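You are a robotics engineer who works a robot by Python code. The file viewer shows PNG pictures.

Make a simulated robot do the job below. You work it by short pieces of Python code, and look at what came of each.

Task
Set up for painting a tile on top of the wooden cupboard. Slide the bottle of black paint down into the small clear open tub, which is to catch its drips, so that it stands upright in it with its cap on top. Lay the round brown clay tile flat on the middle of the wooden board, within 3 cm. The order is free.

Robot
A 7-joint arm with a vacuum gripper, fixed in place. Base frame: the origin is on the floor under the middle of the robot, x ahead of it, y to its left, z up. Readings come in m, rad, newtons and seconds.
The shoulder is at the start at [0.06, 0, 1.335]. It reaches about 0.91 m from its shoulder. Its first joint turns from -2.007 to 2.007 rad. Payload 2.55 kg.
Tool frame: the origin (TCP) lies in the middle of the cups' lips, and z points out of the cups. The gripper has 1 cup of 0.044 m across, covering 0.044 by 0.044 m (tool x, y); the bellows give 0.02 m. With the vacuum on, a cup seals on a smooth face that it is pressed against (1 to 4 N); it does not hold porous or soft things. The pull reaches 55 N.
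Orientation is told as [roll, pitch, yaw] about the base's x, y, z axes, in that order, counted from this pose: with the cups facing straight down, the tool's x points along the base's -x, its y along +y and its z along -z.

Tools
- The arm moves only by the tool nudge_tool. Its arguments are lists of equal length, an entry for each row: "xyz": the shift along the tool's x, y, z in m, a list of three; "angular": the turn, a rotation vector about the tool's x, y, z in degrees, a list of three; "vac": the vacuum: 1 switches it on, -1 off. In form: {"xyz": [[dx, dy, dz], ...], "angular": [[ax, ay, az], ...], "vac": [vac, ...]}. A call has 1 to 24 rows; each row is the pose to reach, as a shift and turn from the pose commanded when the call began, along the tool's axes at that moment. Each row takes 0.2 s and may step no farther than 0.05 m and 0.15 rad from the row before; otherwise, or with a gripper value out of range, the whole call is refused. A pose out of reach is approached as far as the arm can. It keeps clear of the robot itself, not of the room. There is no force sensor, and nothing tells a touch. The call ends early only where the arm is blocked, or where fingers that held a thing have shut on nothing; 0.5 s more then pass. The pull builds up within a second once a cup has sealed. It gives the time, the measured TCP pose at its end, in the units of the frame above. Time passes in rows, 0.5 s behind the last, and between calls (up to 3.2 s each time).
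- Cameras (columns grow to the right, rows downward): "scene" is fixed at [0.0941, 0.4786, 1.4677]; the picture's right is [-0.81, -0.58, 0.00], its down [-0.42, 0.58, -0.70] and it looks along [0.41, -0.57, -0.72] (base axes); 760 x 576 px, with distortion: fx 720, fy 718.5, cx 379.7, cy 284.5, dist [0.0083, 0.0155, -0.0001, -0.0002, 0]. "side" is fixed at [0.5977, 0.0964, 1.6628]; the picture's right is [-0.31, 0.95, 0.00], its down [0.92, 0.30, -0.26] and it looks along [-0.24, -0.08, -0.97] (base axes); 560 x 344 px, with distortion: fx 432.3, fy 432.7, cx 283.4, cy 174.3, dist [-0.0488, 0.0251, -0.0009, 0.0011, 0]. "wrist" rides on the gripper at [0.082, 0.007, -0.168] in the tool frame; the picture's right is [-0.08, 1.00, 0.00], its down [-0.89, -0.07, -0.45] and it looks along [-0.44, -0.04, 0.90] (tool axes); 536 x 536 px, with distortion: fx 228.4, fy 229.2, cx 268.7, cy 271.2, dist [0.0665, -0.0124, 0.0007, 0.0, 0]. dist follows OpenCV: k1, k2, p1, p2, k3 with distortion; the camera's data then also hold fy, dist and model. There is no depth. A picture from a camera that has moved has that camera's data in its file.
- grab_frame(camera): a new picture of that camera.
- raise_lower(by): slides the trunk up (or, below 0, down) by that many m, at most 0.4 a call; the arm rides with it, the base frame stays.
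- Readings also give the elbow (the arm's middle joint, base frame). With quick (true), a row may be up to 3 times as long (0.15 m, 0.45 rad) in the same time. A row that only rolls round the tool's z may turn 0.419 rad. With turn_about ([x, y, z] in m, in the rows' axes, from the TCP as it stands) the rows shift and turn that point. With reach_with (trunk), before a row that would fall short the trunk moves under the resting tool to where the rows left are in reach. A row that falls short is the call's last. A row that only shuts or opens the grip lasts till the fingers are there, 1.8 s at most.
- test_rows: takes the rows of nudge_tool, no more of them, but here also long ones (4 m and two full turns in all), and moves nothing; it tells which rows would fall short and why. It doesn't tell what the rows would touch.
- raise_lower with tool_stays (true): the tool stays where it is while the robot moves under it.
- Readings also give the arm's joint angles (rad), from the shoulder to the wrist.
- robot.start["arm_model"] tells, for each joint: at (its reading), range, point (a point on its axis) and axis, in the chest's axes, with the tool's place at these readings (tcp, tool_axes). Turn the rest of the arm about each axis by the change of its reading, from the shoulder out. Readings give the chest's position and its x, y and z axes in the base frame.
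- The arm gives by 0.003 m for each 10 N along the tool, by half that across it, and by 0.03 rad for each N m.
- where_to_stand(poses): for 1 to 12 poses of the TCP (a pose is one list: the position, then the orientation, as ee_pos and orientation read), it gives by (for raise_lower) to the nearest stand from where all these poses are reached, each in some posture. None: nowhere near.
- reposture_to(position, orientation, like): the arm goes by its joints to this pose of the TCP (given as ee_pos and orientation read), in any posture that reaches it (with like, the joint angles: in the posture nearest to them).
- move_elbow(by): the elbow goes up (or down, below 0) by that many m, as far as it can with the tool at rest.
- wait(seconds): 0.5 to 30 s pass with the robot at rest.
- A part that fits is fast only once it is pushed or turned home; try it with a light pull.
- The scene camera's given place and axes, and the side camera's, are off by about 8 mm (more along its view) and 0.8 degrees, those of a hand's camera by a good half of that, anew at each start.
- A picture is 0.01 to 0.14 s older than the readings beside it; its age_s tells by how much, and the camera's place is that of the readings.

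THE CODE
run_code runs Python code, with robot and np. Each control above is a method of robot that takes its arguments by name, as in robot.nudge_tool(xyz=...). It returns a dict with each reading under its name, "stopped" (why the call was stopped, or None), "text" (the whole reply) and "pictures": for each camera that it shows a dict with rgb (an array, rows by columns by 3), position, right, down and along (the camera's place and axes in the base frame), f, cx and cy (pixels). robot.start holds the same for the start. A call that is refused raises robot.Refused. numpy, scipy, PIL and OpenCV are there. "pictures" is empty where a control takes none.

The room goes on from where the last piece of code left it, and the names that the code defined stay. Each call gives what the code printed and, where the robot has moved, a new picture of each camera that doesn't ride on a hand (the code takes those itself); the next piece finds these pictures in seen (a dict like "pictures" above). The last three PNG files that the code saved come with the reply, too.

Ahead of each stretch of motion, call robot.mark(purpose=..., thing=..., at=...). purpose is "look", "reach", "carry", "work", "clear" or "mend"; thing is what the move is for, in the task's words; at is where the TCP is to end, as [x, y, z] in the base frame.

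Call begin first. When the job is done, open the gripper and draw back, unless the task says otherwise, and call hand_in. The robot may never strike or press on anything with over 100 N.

Request:
begin()

```text
The code runs in /workdir/runs/start0.
time_s: 0.0
ee_pos: [0.3313, -0.2264, 1.0862]
orientation: [-0.001, -0.001, 0.0]
joint angles: [0.695, 0.098, 0.55, 1.864, 0.0, 0.63, -0.695]
elbow: [0.1659, -0.0882, 1.5914]
trunk travel left (down, up): [-0.887, 0.103]
chest position: [0.0008, 0.0003, 1.3344]
chest axes: [[1.0, -0.0002, -0.0003], [0.0002, 1.0, -0.0003], [0.0003, 0.0003, 1.0]]
at 0 s; pictures: scene, side
```

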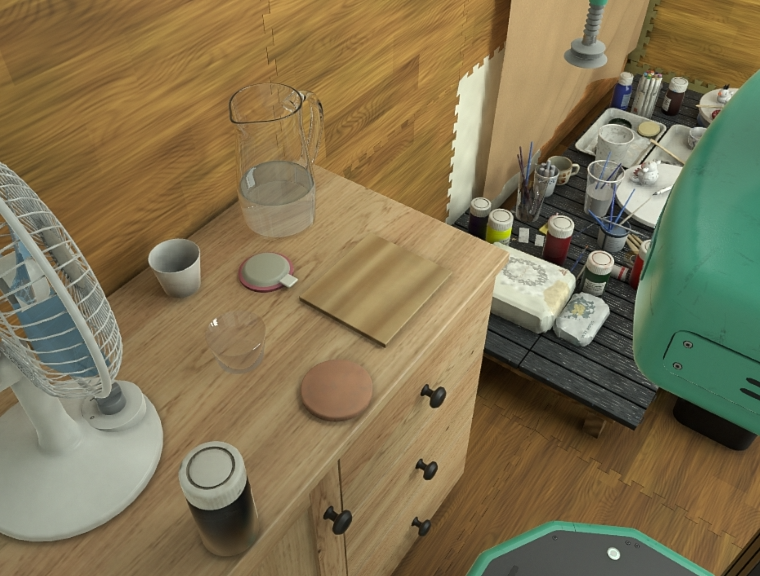

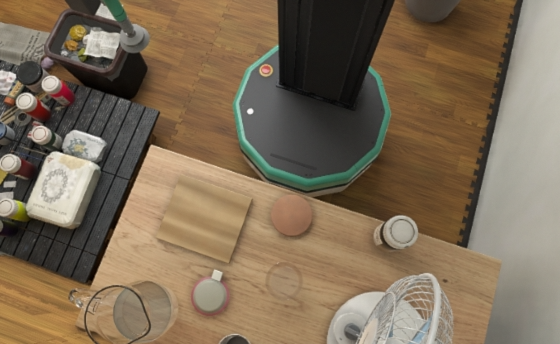

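```python
from PIL import Image
import cv2
print({k:(v if k!='pictures' else None) for k,v in robot.start.items()})
for k,p in robot.start['pictures'].items():
    print(k,{a:b for a,b in p.items() if a!='rgb'})
    Image.fromarray(p['rgb']).resize((p['rgb'].shape[1]*2,p['rgb'].shape[0]*2),Image.LANCZOS).save(k+'0.png')
w=robot.grab_frame(camera='wrist')
p=w['pictures']['wrist'];print({a:b for a,b in p.items() if a!='rgb'})
Image.fromarray(p['rgb']).resize((1072,1072),Image.LANCZOS).save('wrist0.png')
w0=p
```

```text
{'stopped': None, 'text': 'time_s: 0.0\nee_pos: [0.3313, -0.2264, 1.0862]\norientation: [-0.001, -0.001, 0.0]\njoint angles: [0.695, 0.098, 0.55, 1.864, 0.0, 0.63, -0.695]\nelbow: [0.1659, -0.0882, 1.5914]\ntrunk travel left (down, up): [-0.887, 0.103]\nchest position: [0.0008, 0.0003, 1.3344]\nchest axes: [[1.0, -0.0002, -0.0003], [0.0002, 1.0, -0.0003], [0.0003, 0.0003, 1.0]]', 'time_s': 0.0, 'ee_pos': [0.3313, -0.2264, 1.0862], 'orientation': [-0.001, -0.001, 0.0], 'joint angles': [0.695, 0.098, 0.55, 1.864, 0.0, 0.63, -0.695], 'elbow': [0.1659, -0.0882, 1.5914], 'trunk travel left (down, up)': [-0.887, 0.103], 'chest position': [0.0008, 0.0003, 1.3344], 'chest axes': [[1.0, -0.0002, -0.0003], [0.0002, 1.0, -0.0003], [0.0003, 0.0003, 1.0]], 'pictures': None, 'arm_model': {'at': [0.69516, 0.09774, 0.55013, 1.86331, 0.0, 0.63024, -0.69482], 'range': [[-1.95477, 1.95477], [-0.31416, 2.70526], [-0.45379, 1.65806], [0.03491, 2.56563], [-2.86234, 2.86234], [-2.00713, 0.95993], [-3.00197, 3.00197]], 'point': [[0.0597, -0.0003, -0.0998], [0.0596, -0.0004, 0.0002], [0.0714, -0.0102, 0.1564], [0.1659, -0.0891, 0.2599], [0.2339, -0.1458, 0.1992], [0.3313, -0.227, 0.0255], [0.3313, -0.227, -0.0445]], 'axis': [[0.0003, 0.0003, -1.0], [0.6405, 0.768, 0.0004], [0.6405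, 0.768, 0.0004], [0.6405, 0.768, 0.0004], [0.4528, -0.3773, -0.8078], [0.6405, 0.768, 0.0004], [0.0002, 0.0002, -1.0]], 'slides': [False, False, False, False, False, False, False], 'tcp': [0.3314, -0.2269, -0.2475], 'tool_axes': [[-1.0, 0.0002, -0.0002], [0.0002, 1.0, 0.0002], [0.0002, 0.0002, -1.0]]}}
scene {'position': array([0.0941, 0.4786, 1.4677]), 'right': array([-0.8137, -0.5812,  0.    ]), 'down': array([-0.4166,  0.5833, -0.6973]), 'along': array([ 0.4053, -0.5674, -0.7168]), 'f': 720.0, 'cx': 379.7, 'cy': 284.5, 'fy': 718.5, 'dist': array([ 0.0083,  0.0155, -0.0001, -0.0002,  0.    ]), 'model': 'radial', 'age_s': 0.08}
wrist {'position': array([ 0.2478, -0.2187,  1.2541]), 'right': array([0.0782, 0.9969, 0.0014]), 'down': array([ 0.8929, -0.0707,  0.4448]), 'along': array([ 0.4434, -0.0335, -0.8957]), 'f': 228.4, 'cx': 268.7, 'cy': 271.2, 'fy': 229.2, 'dist': array([ 0.0665, -0.0124,  0.0007,  0.    ,  0.    ]), 'model': 'radial', 'age_s': 0.034}
side {'position': array([0.5977, 0.0964, 1.6628]), 'right': array([-0.3144,  0.9493,  0.    ]), 'down': array([ 0.9177,  0.3039, -0.2558]), 'along': array([-0.2428, -0.0804, -0.9667]), 'f': 432.3, 'cx': 283.4, 'cy': 174.3, 'fy': 432.7, 'dist': array([-0.0488,  0.0251, -0.0009,  0.0011,  0.    ]), 'model': 'radial', 'age_s': 0.11}
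{'position': array([ 0.2478, -0.2187,  1.2541]), 'right': array([0.0782, 0.9969, 0.0014]), 'down': array([ 0.8929, -0.0707,  0.4448]), 'along': array([ 0.4434, -0.0335, -0.8957]), 'f': 228.4, 'cx': 268.7, 'cy': 271.2, 'fy': 229.2, 'dist': array([ 0.0665, -0.0124,  0.0007,  0.    ,  0.    ]), 'model': 'radial', 'age_s': 0.034}
at 0 s; pictures: scene0.png, side0.png, wrist0.png
```

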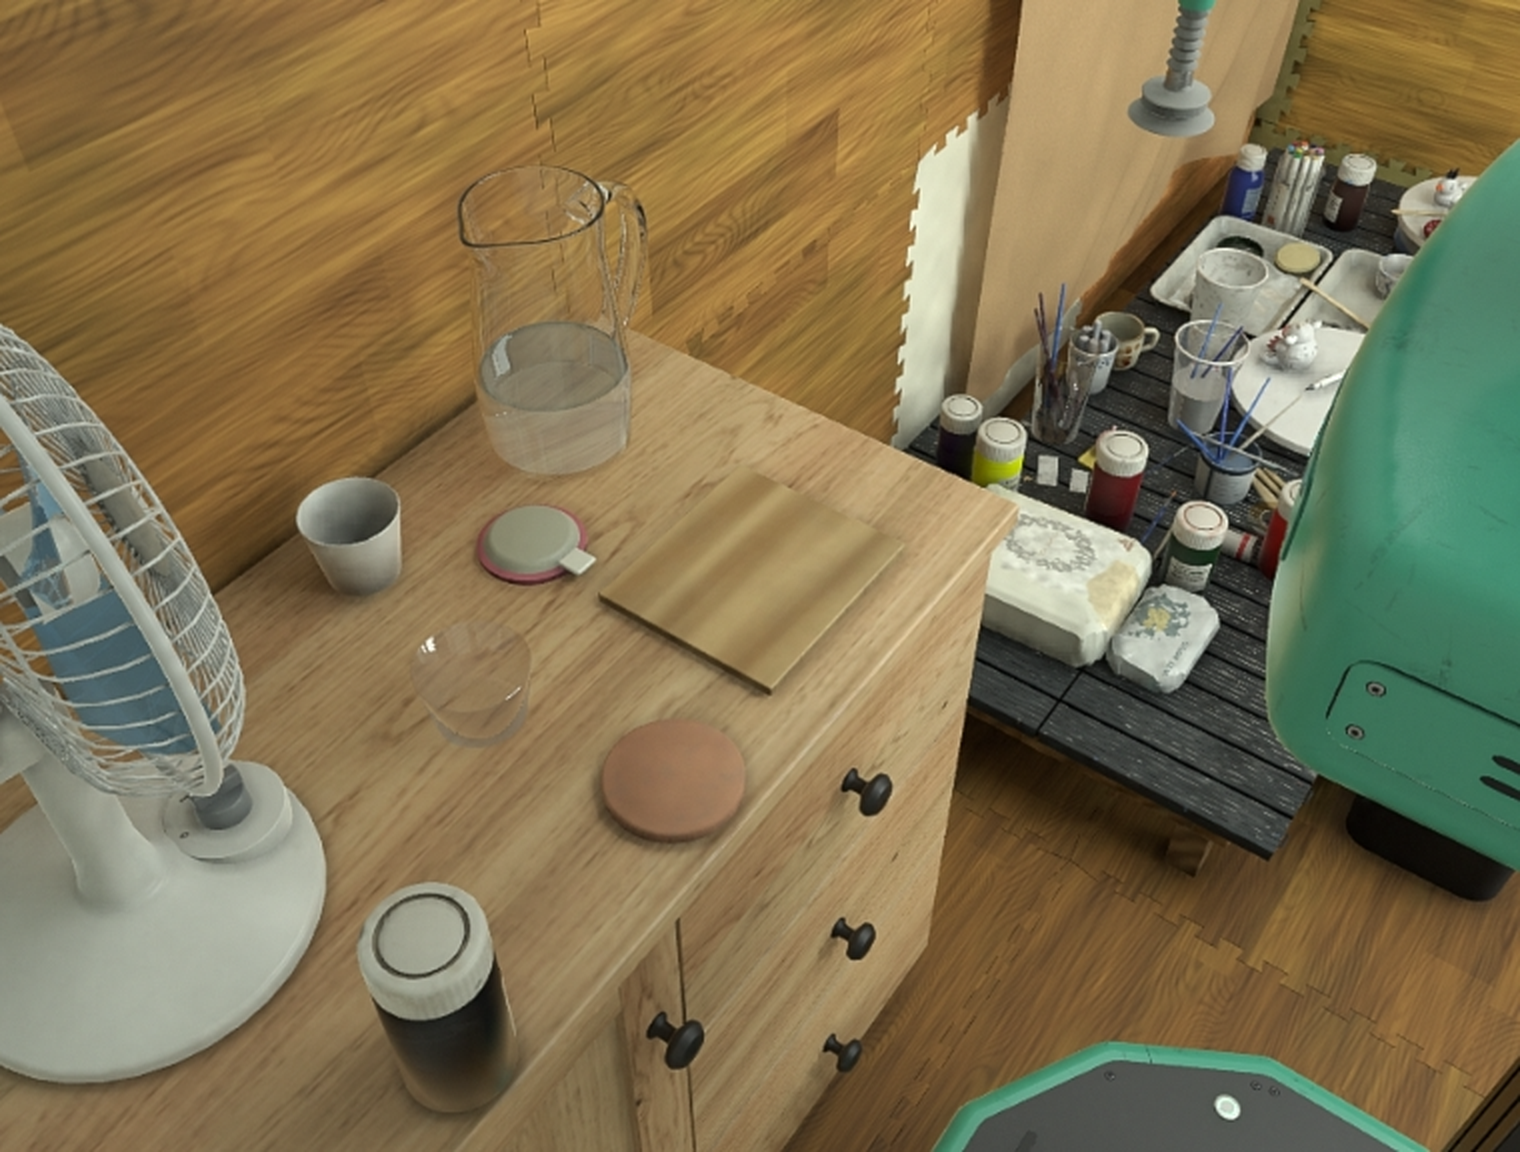

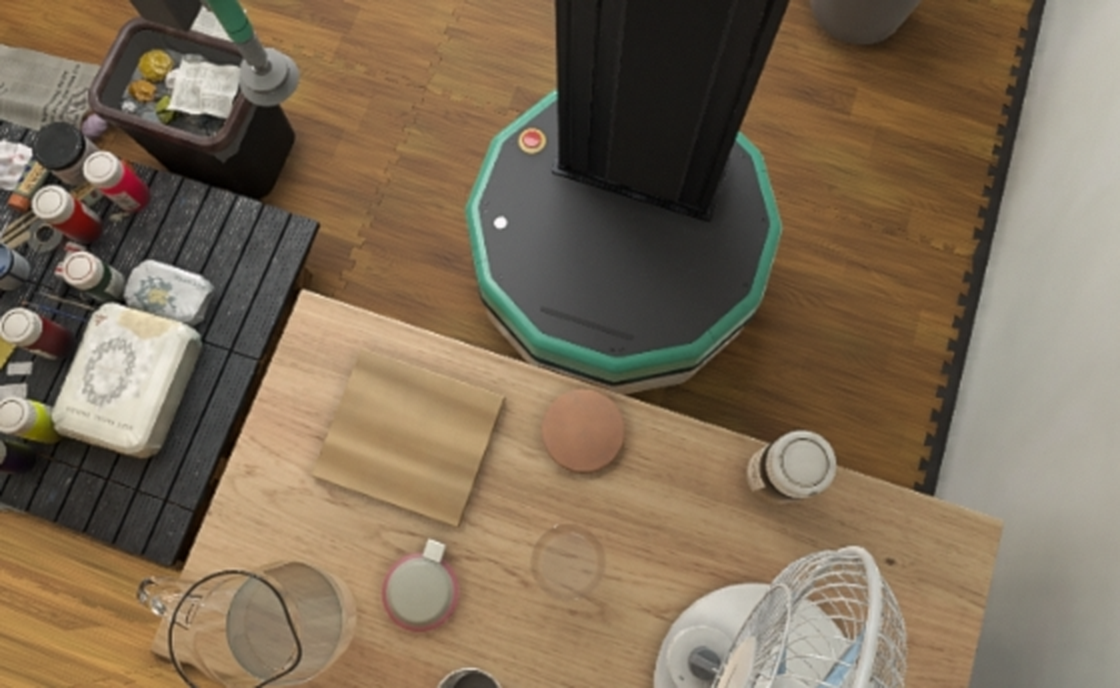

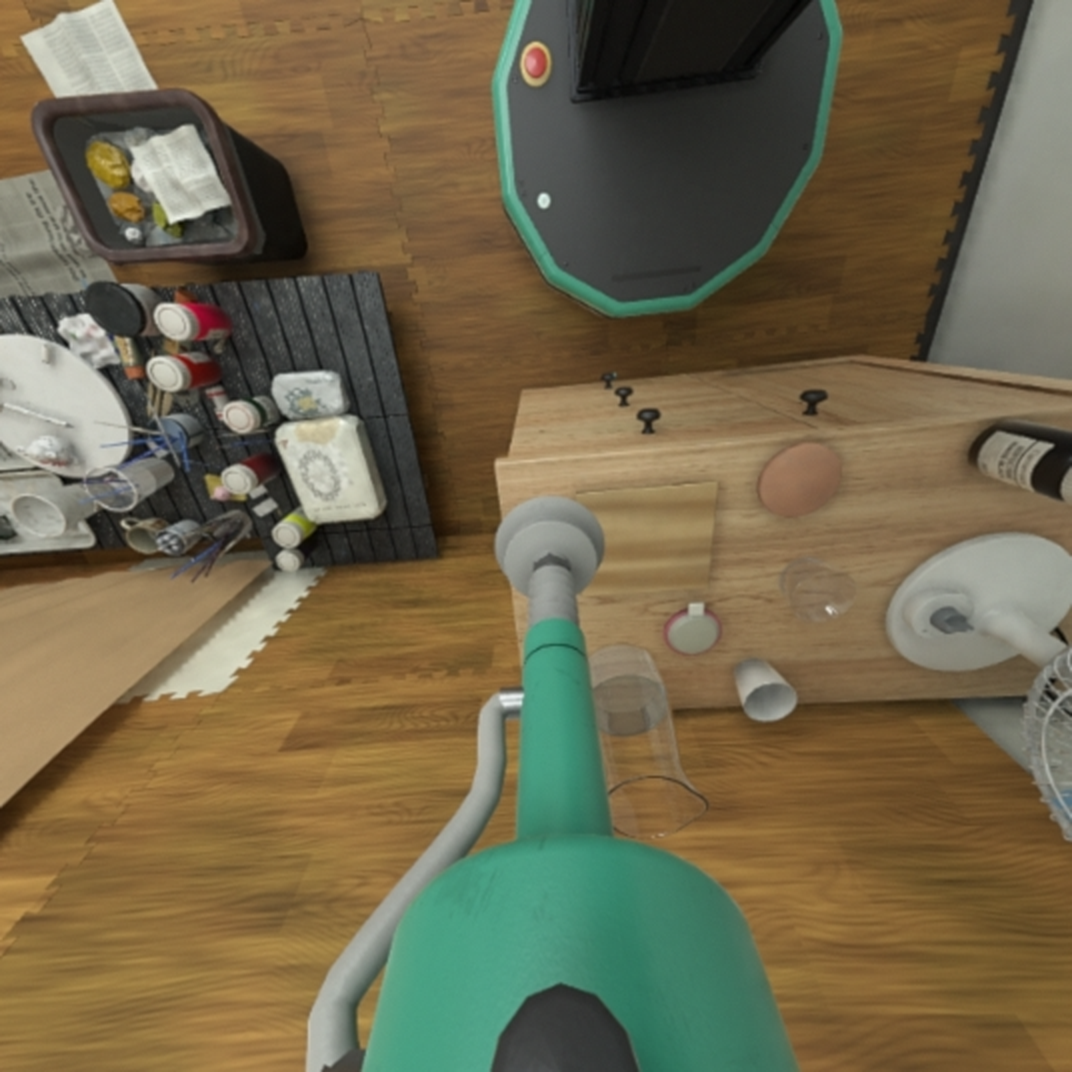

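```python
from PIL import ImageDraw
S0=robot.start['pictures']['scene'];D0=robot.start['pictures']['side'];W0=w0
def crop(p,box,s,name=None,grid=10,pts=None,lines=None,gain=None):
    x0,y0,x1,y1=box
    a=p['rgb'][y0:y1,x0:x1]
    if gain:
        a=a.astype(float);m=a.mean((0,1));a=np.clip((a-m)*gain+128,0,255).astype(np.uint8)
    im=Image.fromarray(a).resize(((x1-x0)*s,(y1-y0)*s),Image.BICUBIC)
    d=ImageDraw.Draw(im)
    if grid:
        for x in range((x0//grid+1)*grid,x1,grid):
            X=(x-x0+.5)*s; d.line([X,0,X,8],fill=(0,255,255)); d.text((X-8,10),str(x),fill=(0,255,255))
            for y in range((y0//grid+1)*grid,y1,grid):
                Y=(y-y0+.5)*s; d.ellipse([X-1,Y-1,X+1,Y+1],fill=(0,255,255))
        for y in range((y0//grid+1)*grid,y1,grid):
            Y=(y-y0+.5)*s; d.line([0,Y,8,Y],fill=(0,255,255)); d.text((10,Y-5),str(y),fill=(0,255,255))
    if pts is not None:
        for u,v in pts:
            X=(u-x0+.5)*s;Y=(v-y0+.5)*s; d.ellipse([X-1.5,Y-1.5,X+1.5,Y+1.5],fill=(255,0,0))
    if name: im.save(name)
    return im
def KD(p): return np.array([[p['f'],0,p['cx']],[0,p['fy'],p['cy']],[0,0,1.]]),np.array(p['dist'],float)
def Rc(p):
    R=np.array([p['right'],p['down'],p['along']],float)
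    U,_,V=np.linalg.svd(R);return U@V
def ray(p,uv):
    K,D=KD(p);n=cv2.undistortPoints(np.array(uv,float).reshape(-1,1,2),K,D).reshape(-1,2)
    d=np.c_[n,np.ones(len(n))]@Rc(p);d/=np.linalg.norm(d,axis=1)[:,None]
    return d
def proj(p,X):
    X=np.array(X,float).reshape(-1,3);c=(X-p['position'])@Rc(p).T
    K,D=KD(p);return cv2.projectPoints(c,np.zeros(3),np.zeros(3),K,D)[0].reshape(-1,2)
def onz(p,uv,z):
    d=ray(p,uv);return p['position']+d*((z-p['position'][2])/d[:,2])[:,None]
def tri(obs):
    A=np.zeros((3,3));b=np.zeros(3)
    for p,uv in obs:
        d=ray(p,uv)[0];M=np.eye(3)-np.outer(d,d);A+=M;b+=M@p['position']
    X=np.linalg.solve(A,b)
    return X,[np.round(proj(p,X)[0]-uv,1) for p,uv in obs]
np.set_printoptions(precision=4,suppress=True)
crop(S0,(190,220,470,440),5,'a.png',20)
crop(D0,(140,130,440,330),5,'b.png',20)
crop(W0,(236,190,536,380),5,'c.png',20)
```

```text
at 0 s; pictures: a.png, b.png, c.png
```

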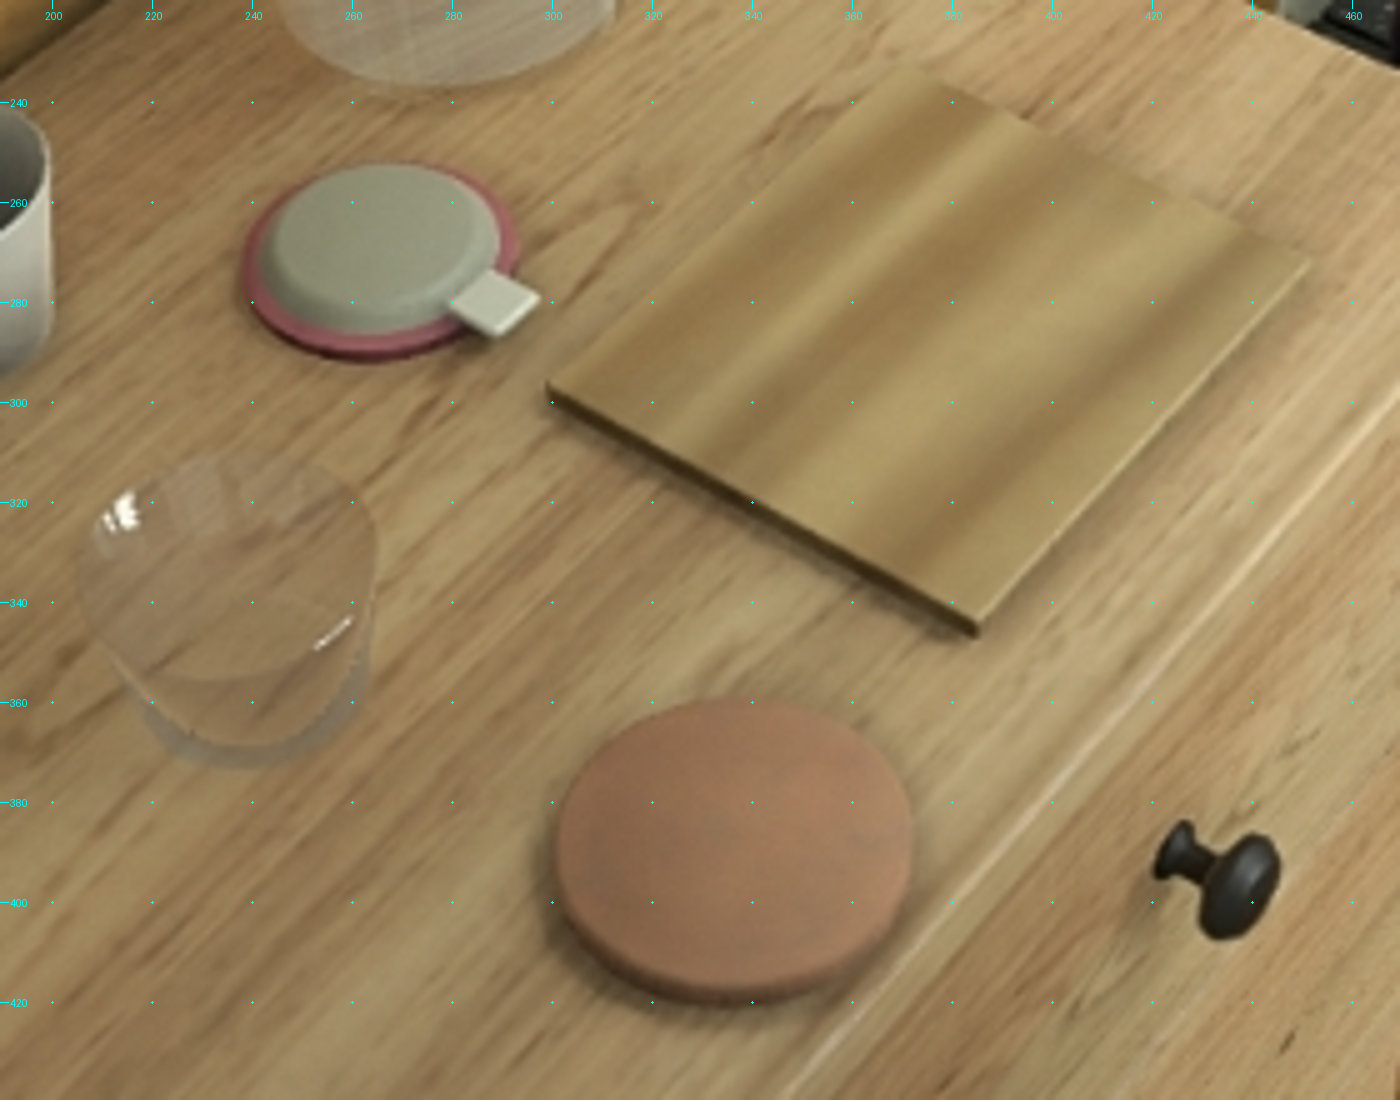

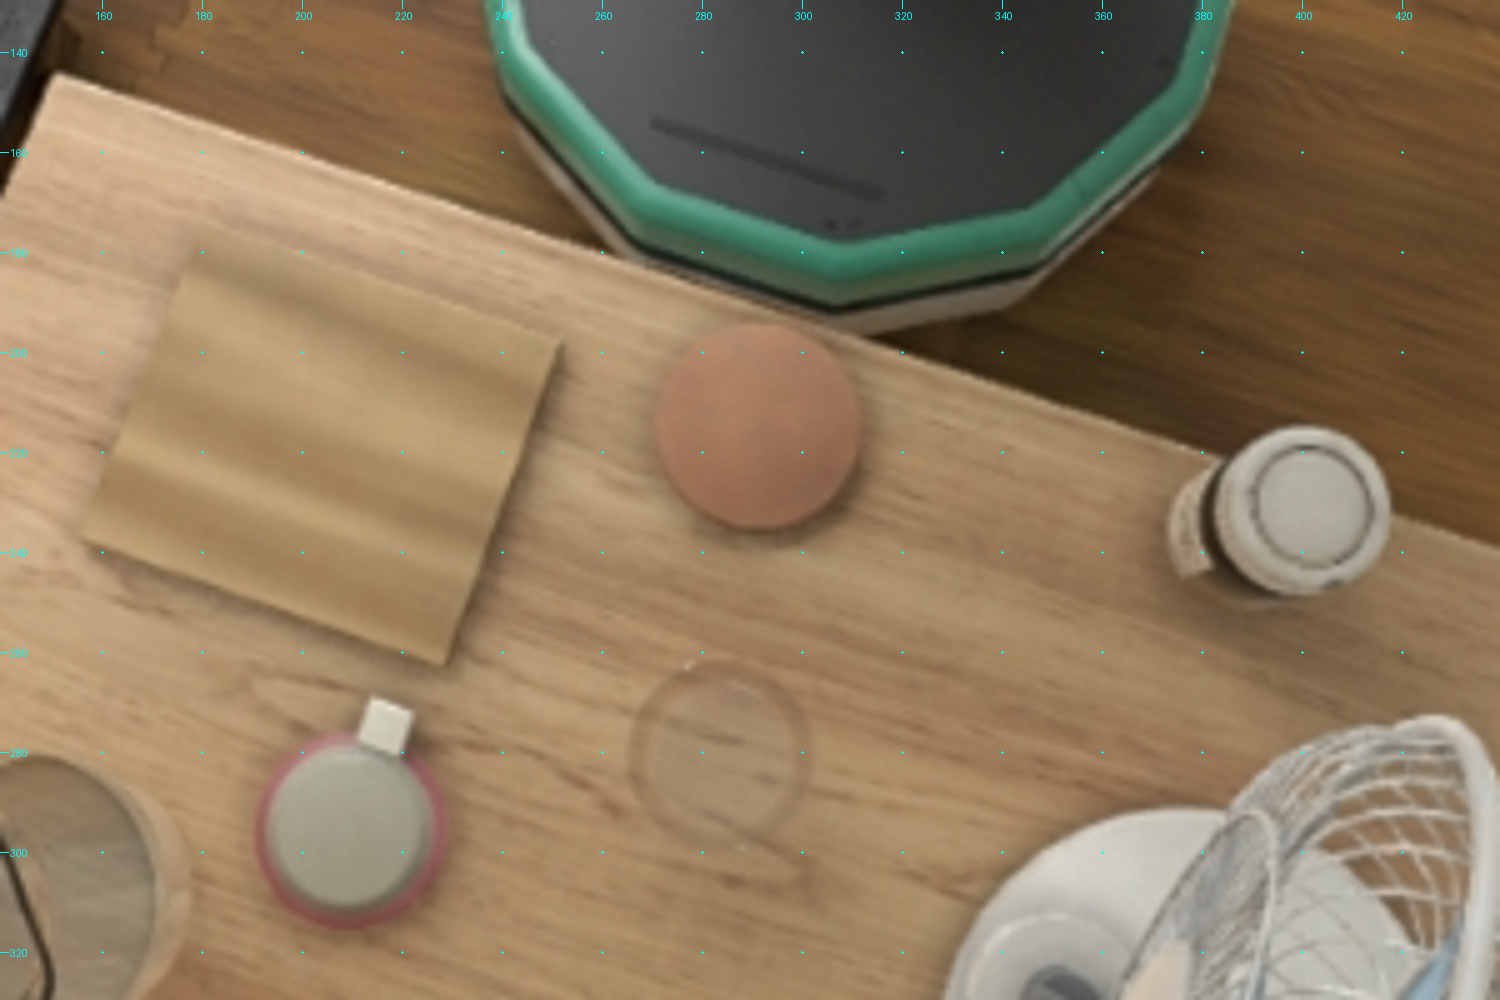

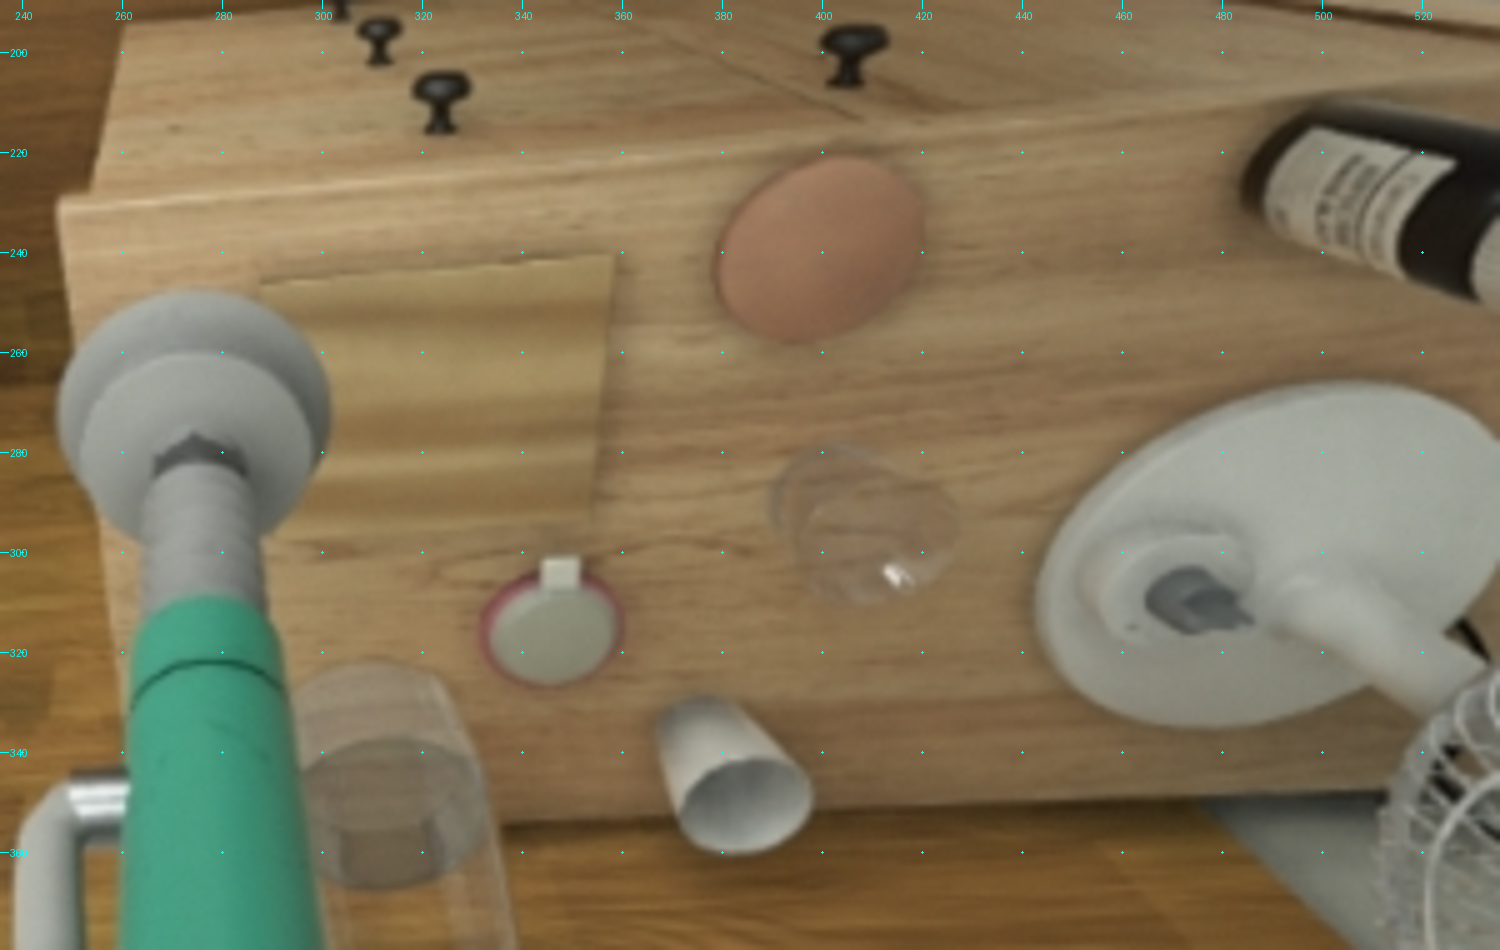

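```python
def c2p(box,s,X,Y): return (box[0]+X/s-.5, box[1]+Y/s-.5)
a=lambda X,Y:c2p((190,220),5,X,Y); b=lambda X,Y:c2p((140,130),5,X,Y); c=lambda X,Y:c2p((236,190),5,X,Y)
L={
'b_nl':[(S0,a(978,624)),(D0,b(560,345)),(W0,c(614,255))],
'b_fl':[(S0,a(547,382)),(D0,b(443,666)),(W0,c(591,522))],
'b_nr':[(S0,a(1310,259)),(D0,b(202,225)),(W0,c(260,285))],
'b_fr':[(S0,a(910,64)),(D0,b(79,536))],
'tile':[(S0,a(735,843)),(D0,b(758,425)),(W0,c(821,250))],
'tab1':[(S0,a(541,297)),(D0,b(372,697)),(W0,c(542,557))],
'tab2':[(S0,a(498,335)),(D0,b(415,711)),(W0,c(580,556))],
'corner':[(S0,(508.5,252.5)),(D0,b(56,72)),(W0,c(58,200))],
'cap':[(S0,(210.5,467)),(D0,b(1312,506))],
'cup':[(S0,(585.5,57)),(D0,(134.5,39))],
'tubrim':[(S0,a(228,566)),(D0,b(720,753)),(W0,c(880,541))],
}
for k,o in L.items(): print(k,*tri(o))
def avg(cam,n=8):
    ps=[robot.grab_frame(camera=cam)['pictures'][cam] for i in range(n)]
    p=dict(ps[-1]);p['f32']=np.mean([q['rgb'].astype(float) for q in ps],0);p['rgb']=np.round(p['f32']).astype(np.uint8);return p
S0=avg('scene');D0=avg('side');W0=avg('wrist')
crop(S0,(195,300,280,385),12,'a.png',10,gain=3)
crop(D0,(255,250,315,310),16,'b.png',10,gain=3)
crop(S0,(165,430,275,570),8,'c.png',10)
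```

```text
b_nl [ 0.4403 -0.0234  0.733 ] [array([ 2.2, -3. ]), array([2.6, 1.8]), array([-1.2, -0.6])]
b_fl [ 0.5866 -0.0231  0.7366] [array([ 2.9, -2.9]), array([3.1, 2. ]), array([-1.2, -0.4])]
b_nr [ 0.4405 -0.1911  0.735 ] [array([ 2.2, -3.3]), array([3. , 2.3]), array([-1.4, -0.7])]
b_fr [ 0.5863 -0.1971  0.727 ] [array([ 3.2, -1.1]), array([1.2, 2.1])]
tile [0.4467 0.0704 0.7342] [array([ 3.5, -2.7]), array([2.8, 1.8]), array([-1.2, -0.1])]
tab1 [ 0.6081 -0.047   0.7369] [array([ 3.2, -2.2]), array([3.2, 2. ]), array([-1.1,  0.1])]
tab2 [ 0.6076 -0.0277  0.7381] [array([ 3.2, -2.4]), array([3.2, 2. ]), array([-1.2, -0. ])]
corner [ 0.3943 -0.2837  0.7269] [array([ 3.1, -3.2]), array([3.1, 2.9]), array([-1.3, -0.5])]
cap [0.4303 0.2794 0.8501] [array([ 4.8, -1.3]), array([1.6, 1.9])]
cup [ 0.3264 -0.2294  1.0878] [array([ 3.1, -2. ]), array([1. , 2.3])]
tubrim [0.5835 0.0994 0.775 ] [array([ 3.8, -2.4]), array([3.6, 1.8]), array([-1.6,  0.1])]
at 0 s; pictures: a.png, b.png, c.png
```

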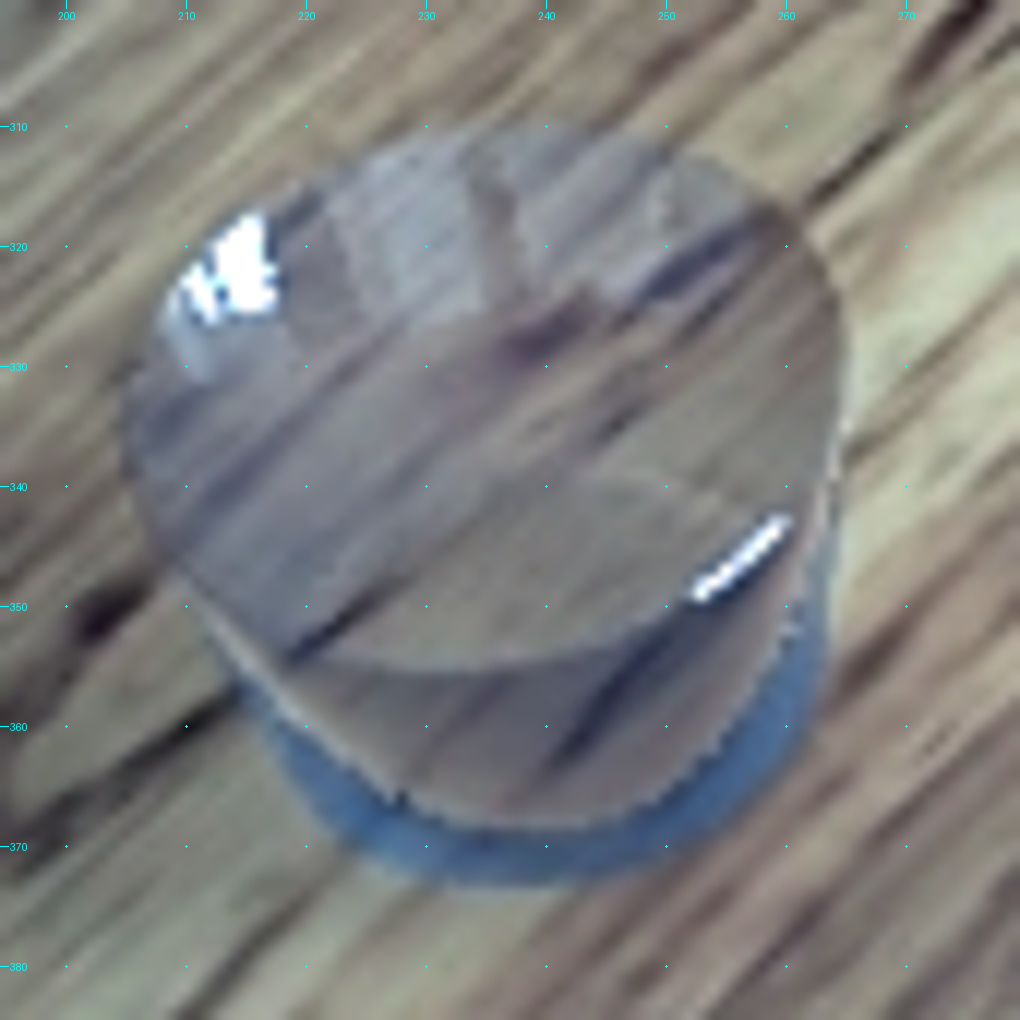

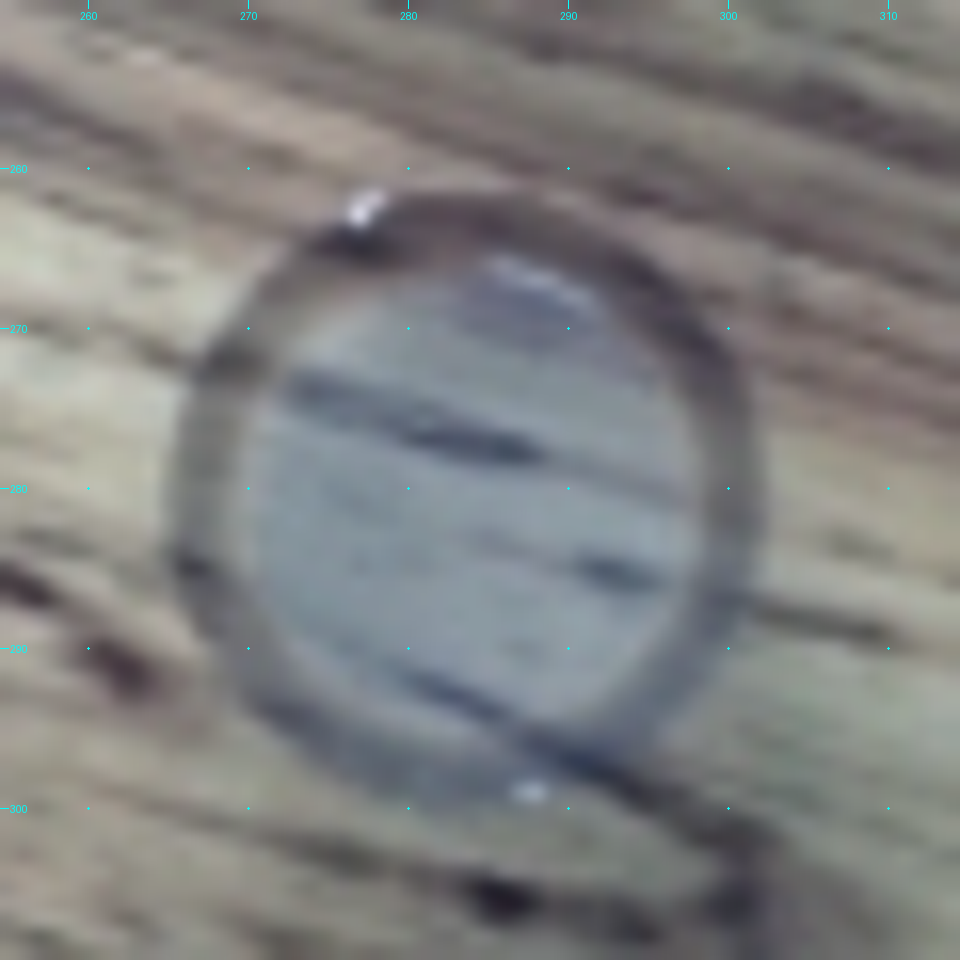

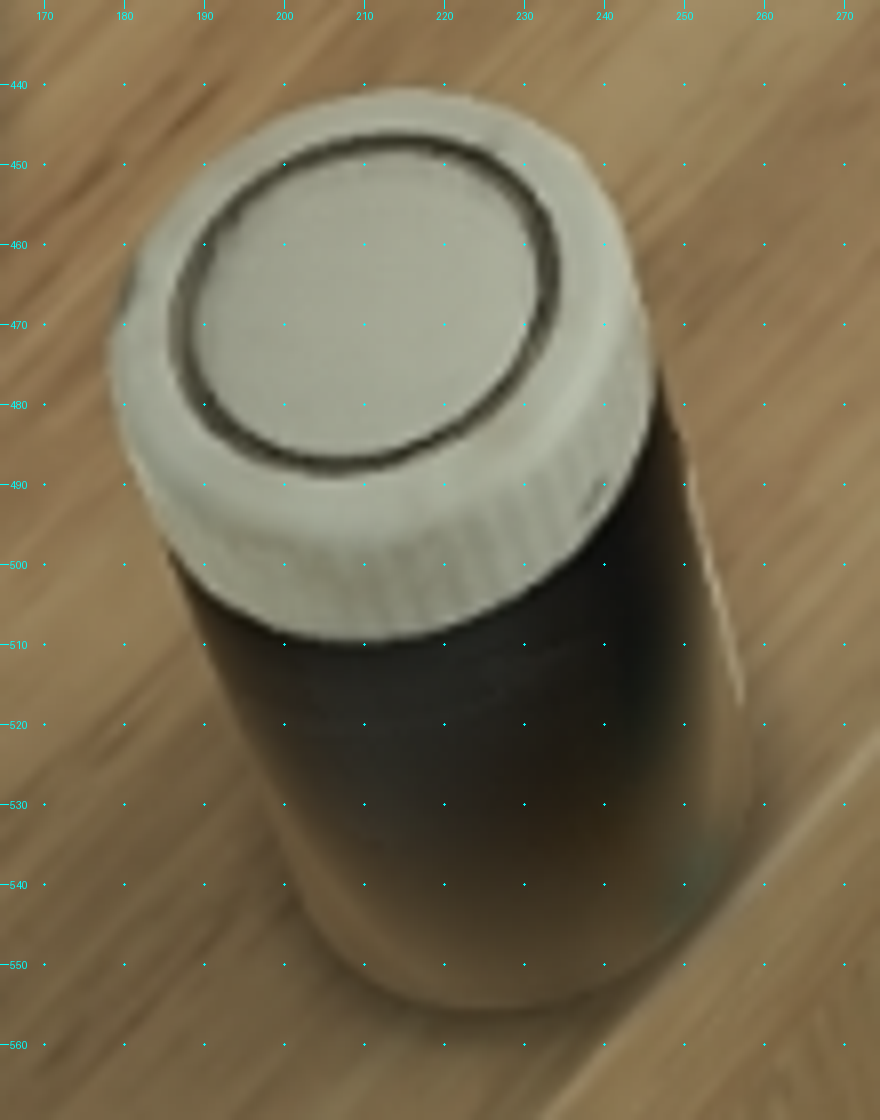

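```python
crop(D0,(320,200,480,344),7,'a.png',10)
im=Image.new('RGB',(1500,800))
im.paste(crop(S0,(555,0,620,75),10,None,10),(0,0)); im.paste(crop(D0,(100,0,160,60),13,None,10),(680,0)); im.save('b.png')
crop(S0,(0,140,200,560),3,'c.png',20)
for z in (0.9,1.0,1.05,1.1,1.15): print(z,onz(D0,[(428,273),(438,290),(446,344),(362,344),(390,292)],z))
print(robot.where_to_stand(poses=[[0.447,0.07,0.73,0,0,0],[0.513,-0.108,0.74,0,0,0],[0.43,0.28,0.85,0,0,0],[0.43,0.28,0.95,0,0,0],[0.5835,0.1,0.85,0,0,0],[0.5835,0.1,0.95,0,0,0]])['text'])
print(robot.test_rows(xyz=[[-0.116,0.296,0.28],[-0.116,0.296,0.36]],angular=[[0,0,0]]*2,vac=[-1,-1])['text'])
```

```text
0.9 [[0.4953 0.3263 0.9   ]
 [0.5178 0.3496 0.9   ]
 [0.5993 0.3831 0.9   ]
 [0.6426 0.2491 0.9   ]
 [0.5466 0.2716 0.9   ]]
1.0 [[0.5087 0.2962 1.    ]
 [0.5283 0.3164 1.    ]
 [0.5991 0.3455 1.    ]
 [0.6367 0.2291 1.    ]
 [0.5533 0.2487 1.    ]]
1.05 [[0.5154 0.2811 1.05  ]
 [0.5335 0.2998 1.05  ]
 [0.599  0.3267 1.05  ]
 [0.6337 0.2191 1.05  ]
 [0.5566 0.2372 1.05  ]]
1.1 [[0.5221 0.266  1.1   ]
 [0.5388 0.2832 1.1   ]
 [0.5989 0.3079 1.1   ]
 [0.6308 0.2091 1.1   ]
 [0.56   0.2257 1.1   ]]
1.15 [[0.5288 0.2509 1.15  ]
 [0.544  0.2666 1.15  ]
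 [0.5988 0.2891 1.15  ]
 [0.6279 0.1991 1.15  ]
 [0.5633 0.2142 1.15  ]]
by: -0.1
every row is in reach
at 0 s; pictures: scene, side, a.png, b.png, c.png
```

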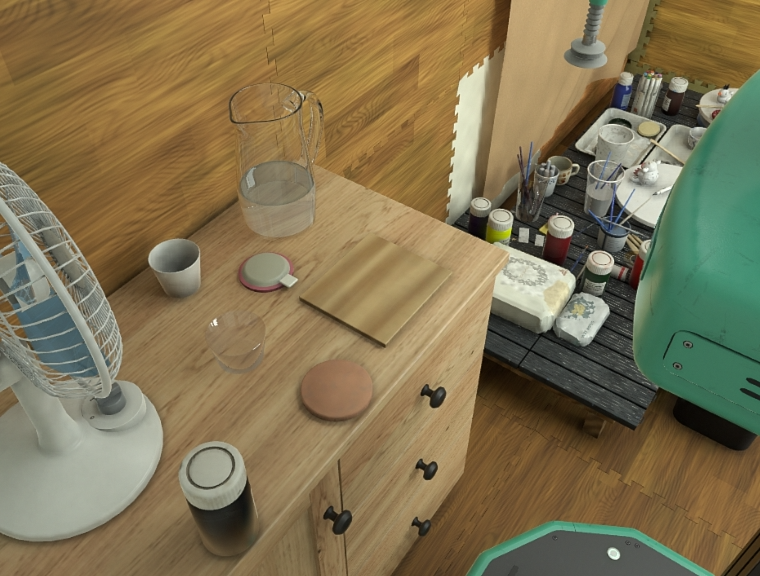

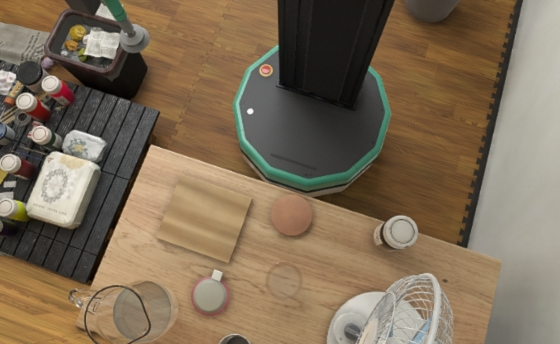

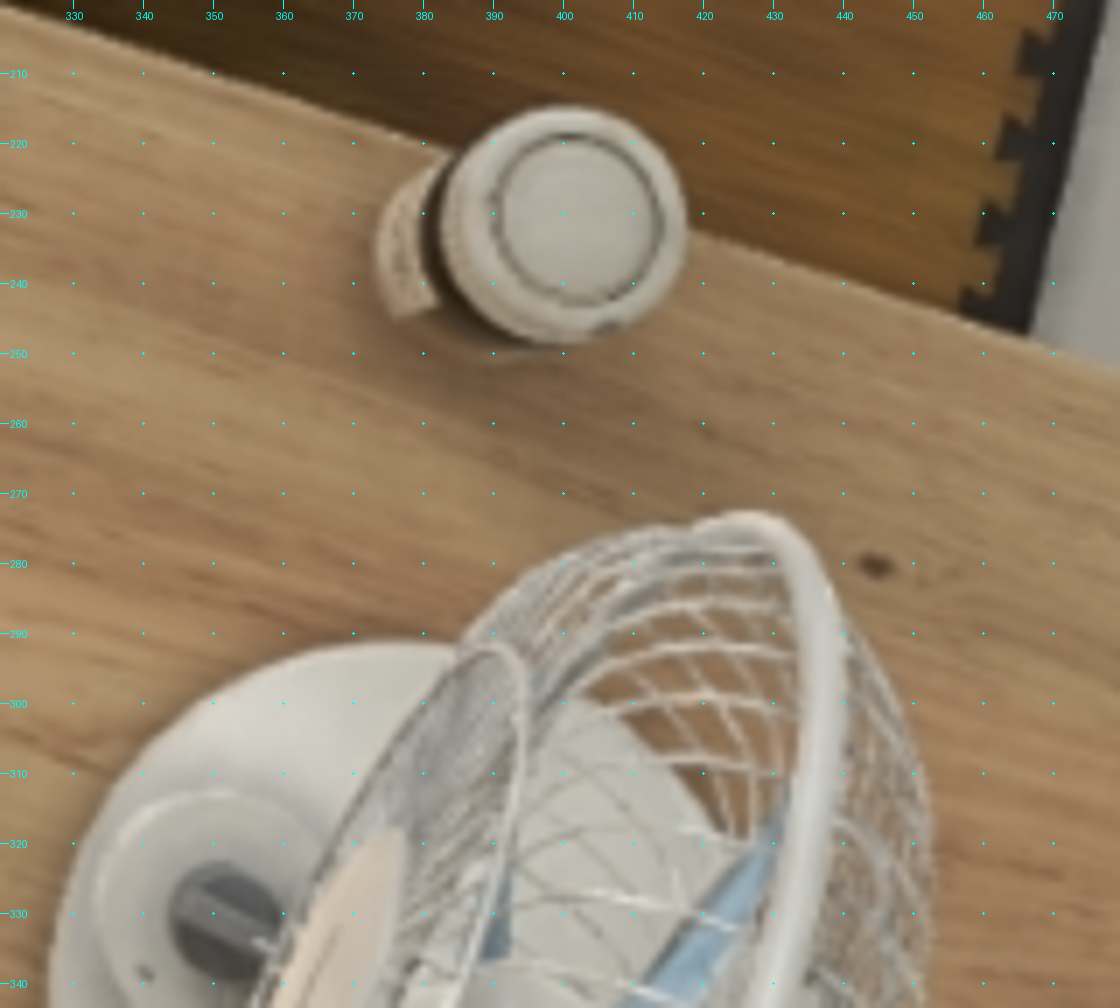

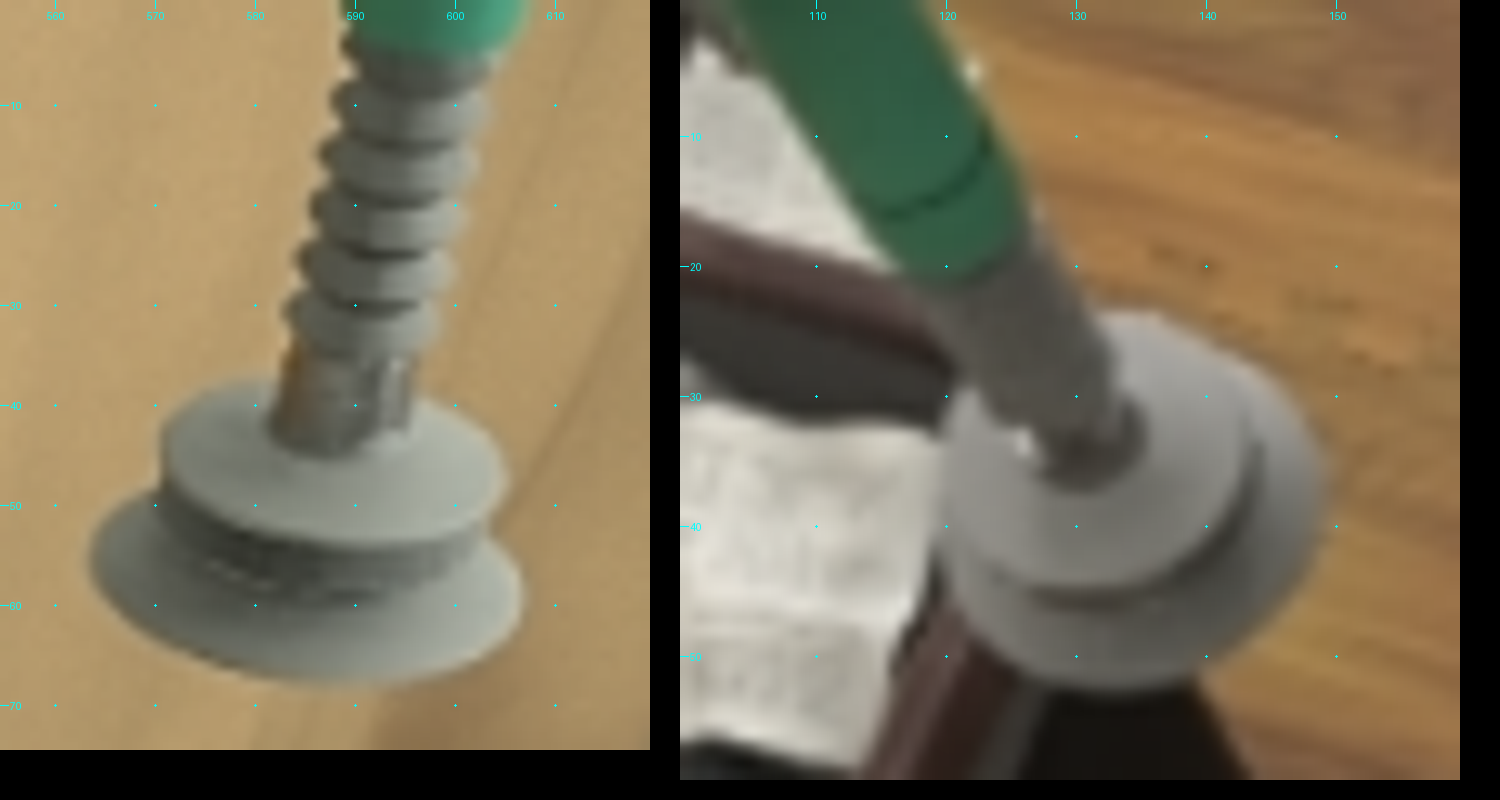

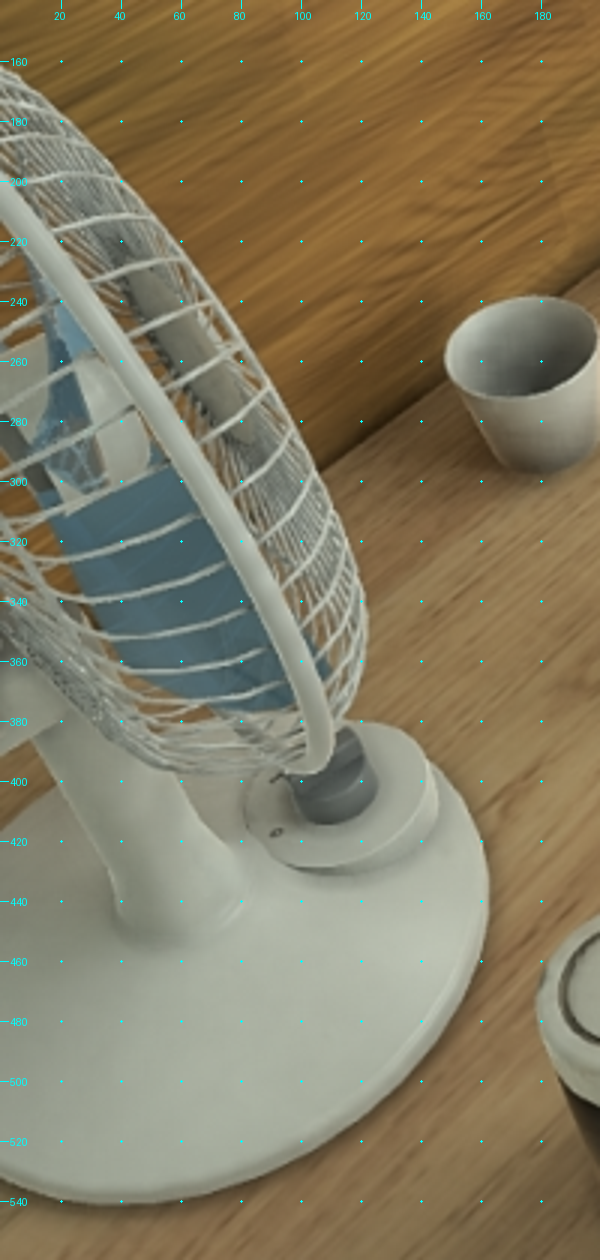

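```python
from scipy.spatial.transform import Rotation as Rot
R0=np.diag([-1.,1,-1])
p0=np.array(robot.start['ee_pos'])
wp=[[0.447,0.07,0.80],[0.447,0.07,0.72],[0.447,0.07,0.78],[0.513,-0.108,0.78],[0.513,-0.108,0.73],[0.5,-0.08,0.85],[0.43,0.28,0.92],[0.43,0.28,0.84],[0.43,0.28,0.93],[0.46,0.15,0.93],[0.5835,0.1,0.93],[0.5835,0.1,0.84],[0.5835,0.1,0.98]]
print(robot.test_rows(xyz=[list(R0@(np.array(w)-p0)) for w in wp],angular=[[0,0,0]]*len(wp),vac=[-1]*len(wp))['text'])
for w in wp: print(w,robot.where_to_stand(poses=[w+[0,0,0]])['text'])
AM=robot.start['arm_model']
def fk(q,chest=None,axes=None):
    T=np.eye(4);pts=[]
    for i in range(7):
        ax=np.array(AM['axis'][i]);ax=ax/np.linalg.norm(ax);pt=np.array(AM['point'][i])
        pts.append((T@np.r_[pt,1])[:3])
        R=Rot.from_rotvec(ax*(q[i]-AM['at'][i])).as_matrix();M=np.eye(4);M[:3,:3]=R;M[:3,3]=pt-R@pt;T=T@M
    return (T@np.r_[AM['tcp'],1])[:3],T[:3,:3]@np.array(AM['tool_axes']).T,np.array(pts)
print(fk(AM['at']))
```

```text
every row is in reach
[0.447, 0.07, 0.8] by: 0.0
[0.447, 0.07, 0.72] by: -0.1
[0.447, 0.07, 0.78] by: 0.0
[0.513, -0.108, 0.78] by: -0.1
[0.513, -0.108, 0.73] by: -0.2
[0.5, -0.08, 0.85] by: 0.0
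[0.43, 0.28, 0.92] by: 0.0
[0.43, 0.28, 0.84] by: -0.1
[0.43, 0.28, 0.93] by: 0.0
[0.46, 0.15, 0.93] by: 0.0
[0.5835, 0.1, 0.93] by: -0.1
[0.5835, 0.1, 0.84] by: -0.2
[0.5835, 0.1, 0.98] by: -0.1
(array([ 0.3314, -0.2269, -0.2475]), array([[-1.    ,  0.0002,  0.0002],
       [ 0.0002,  1.    ,  0.0002],
       [-0.0002,  0.0002, -1.    ]]), array([[ 0.0597, -0.0003, -0.0998],
       [ 0.0596, -0.0004,  0.0002],
       [ 0.0714, -0.0102,  0.1564],
       [ 0.1659, -0.0891,  0.2599],
       [ 0.2339, -0.1458,  0.1992],
       [ 0.3313, -0.227 ,  0.0255],
       [ 0.3313, -0.227 , -0.0445]]))
at 0 s; pictures: scene, side
```

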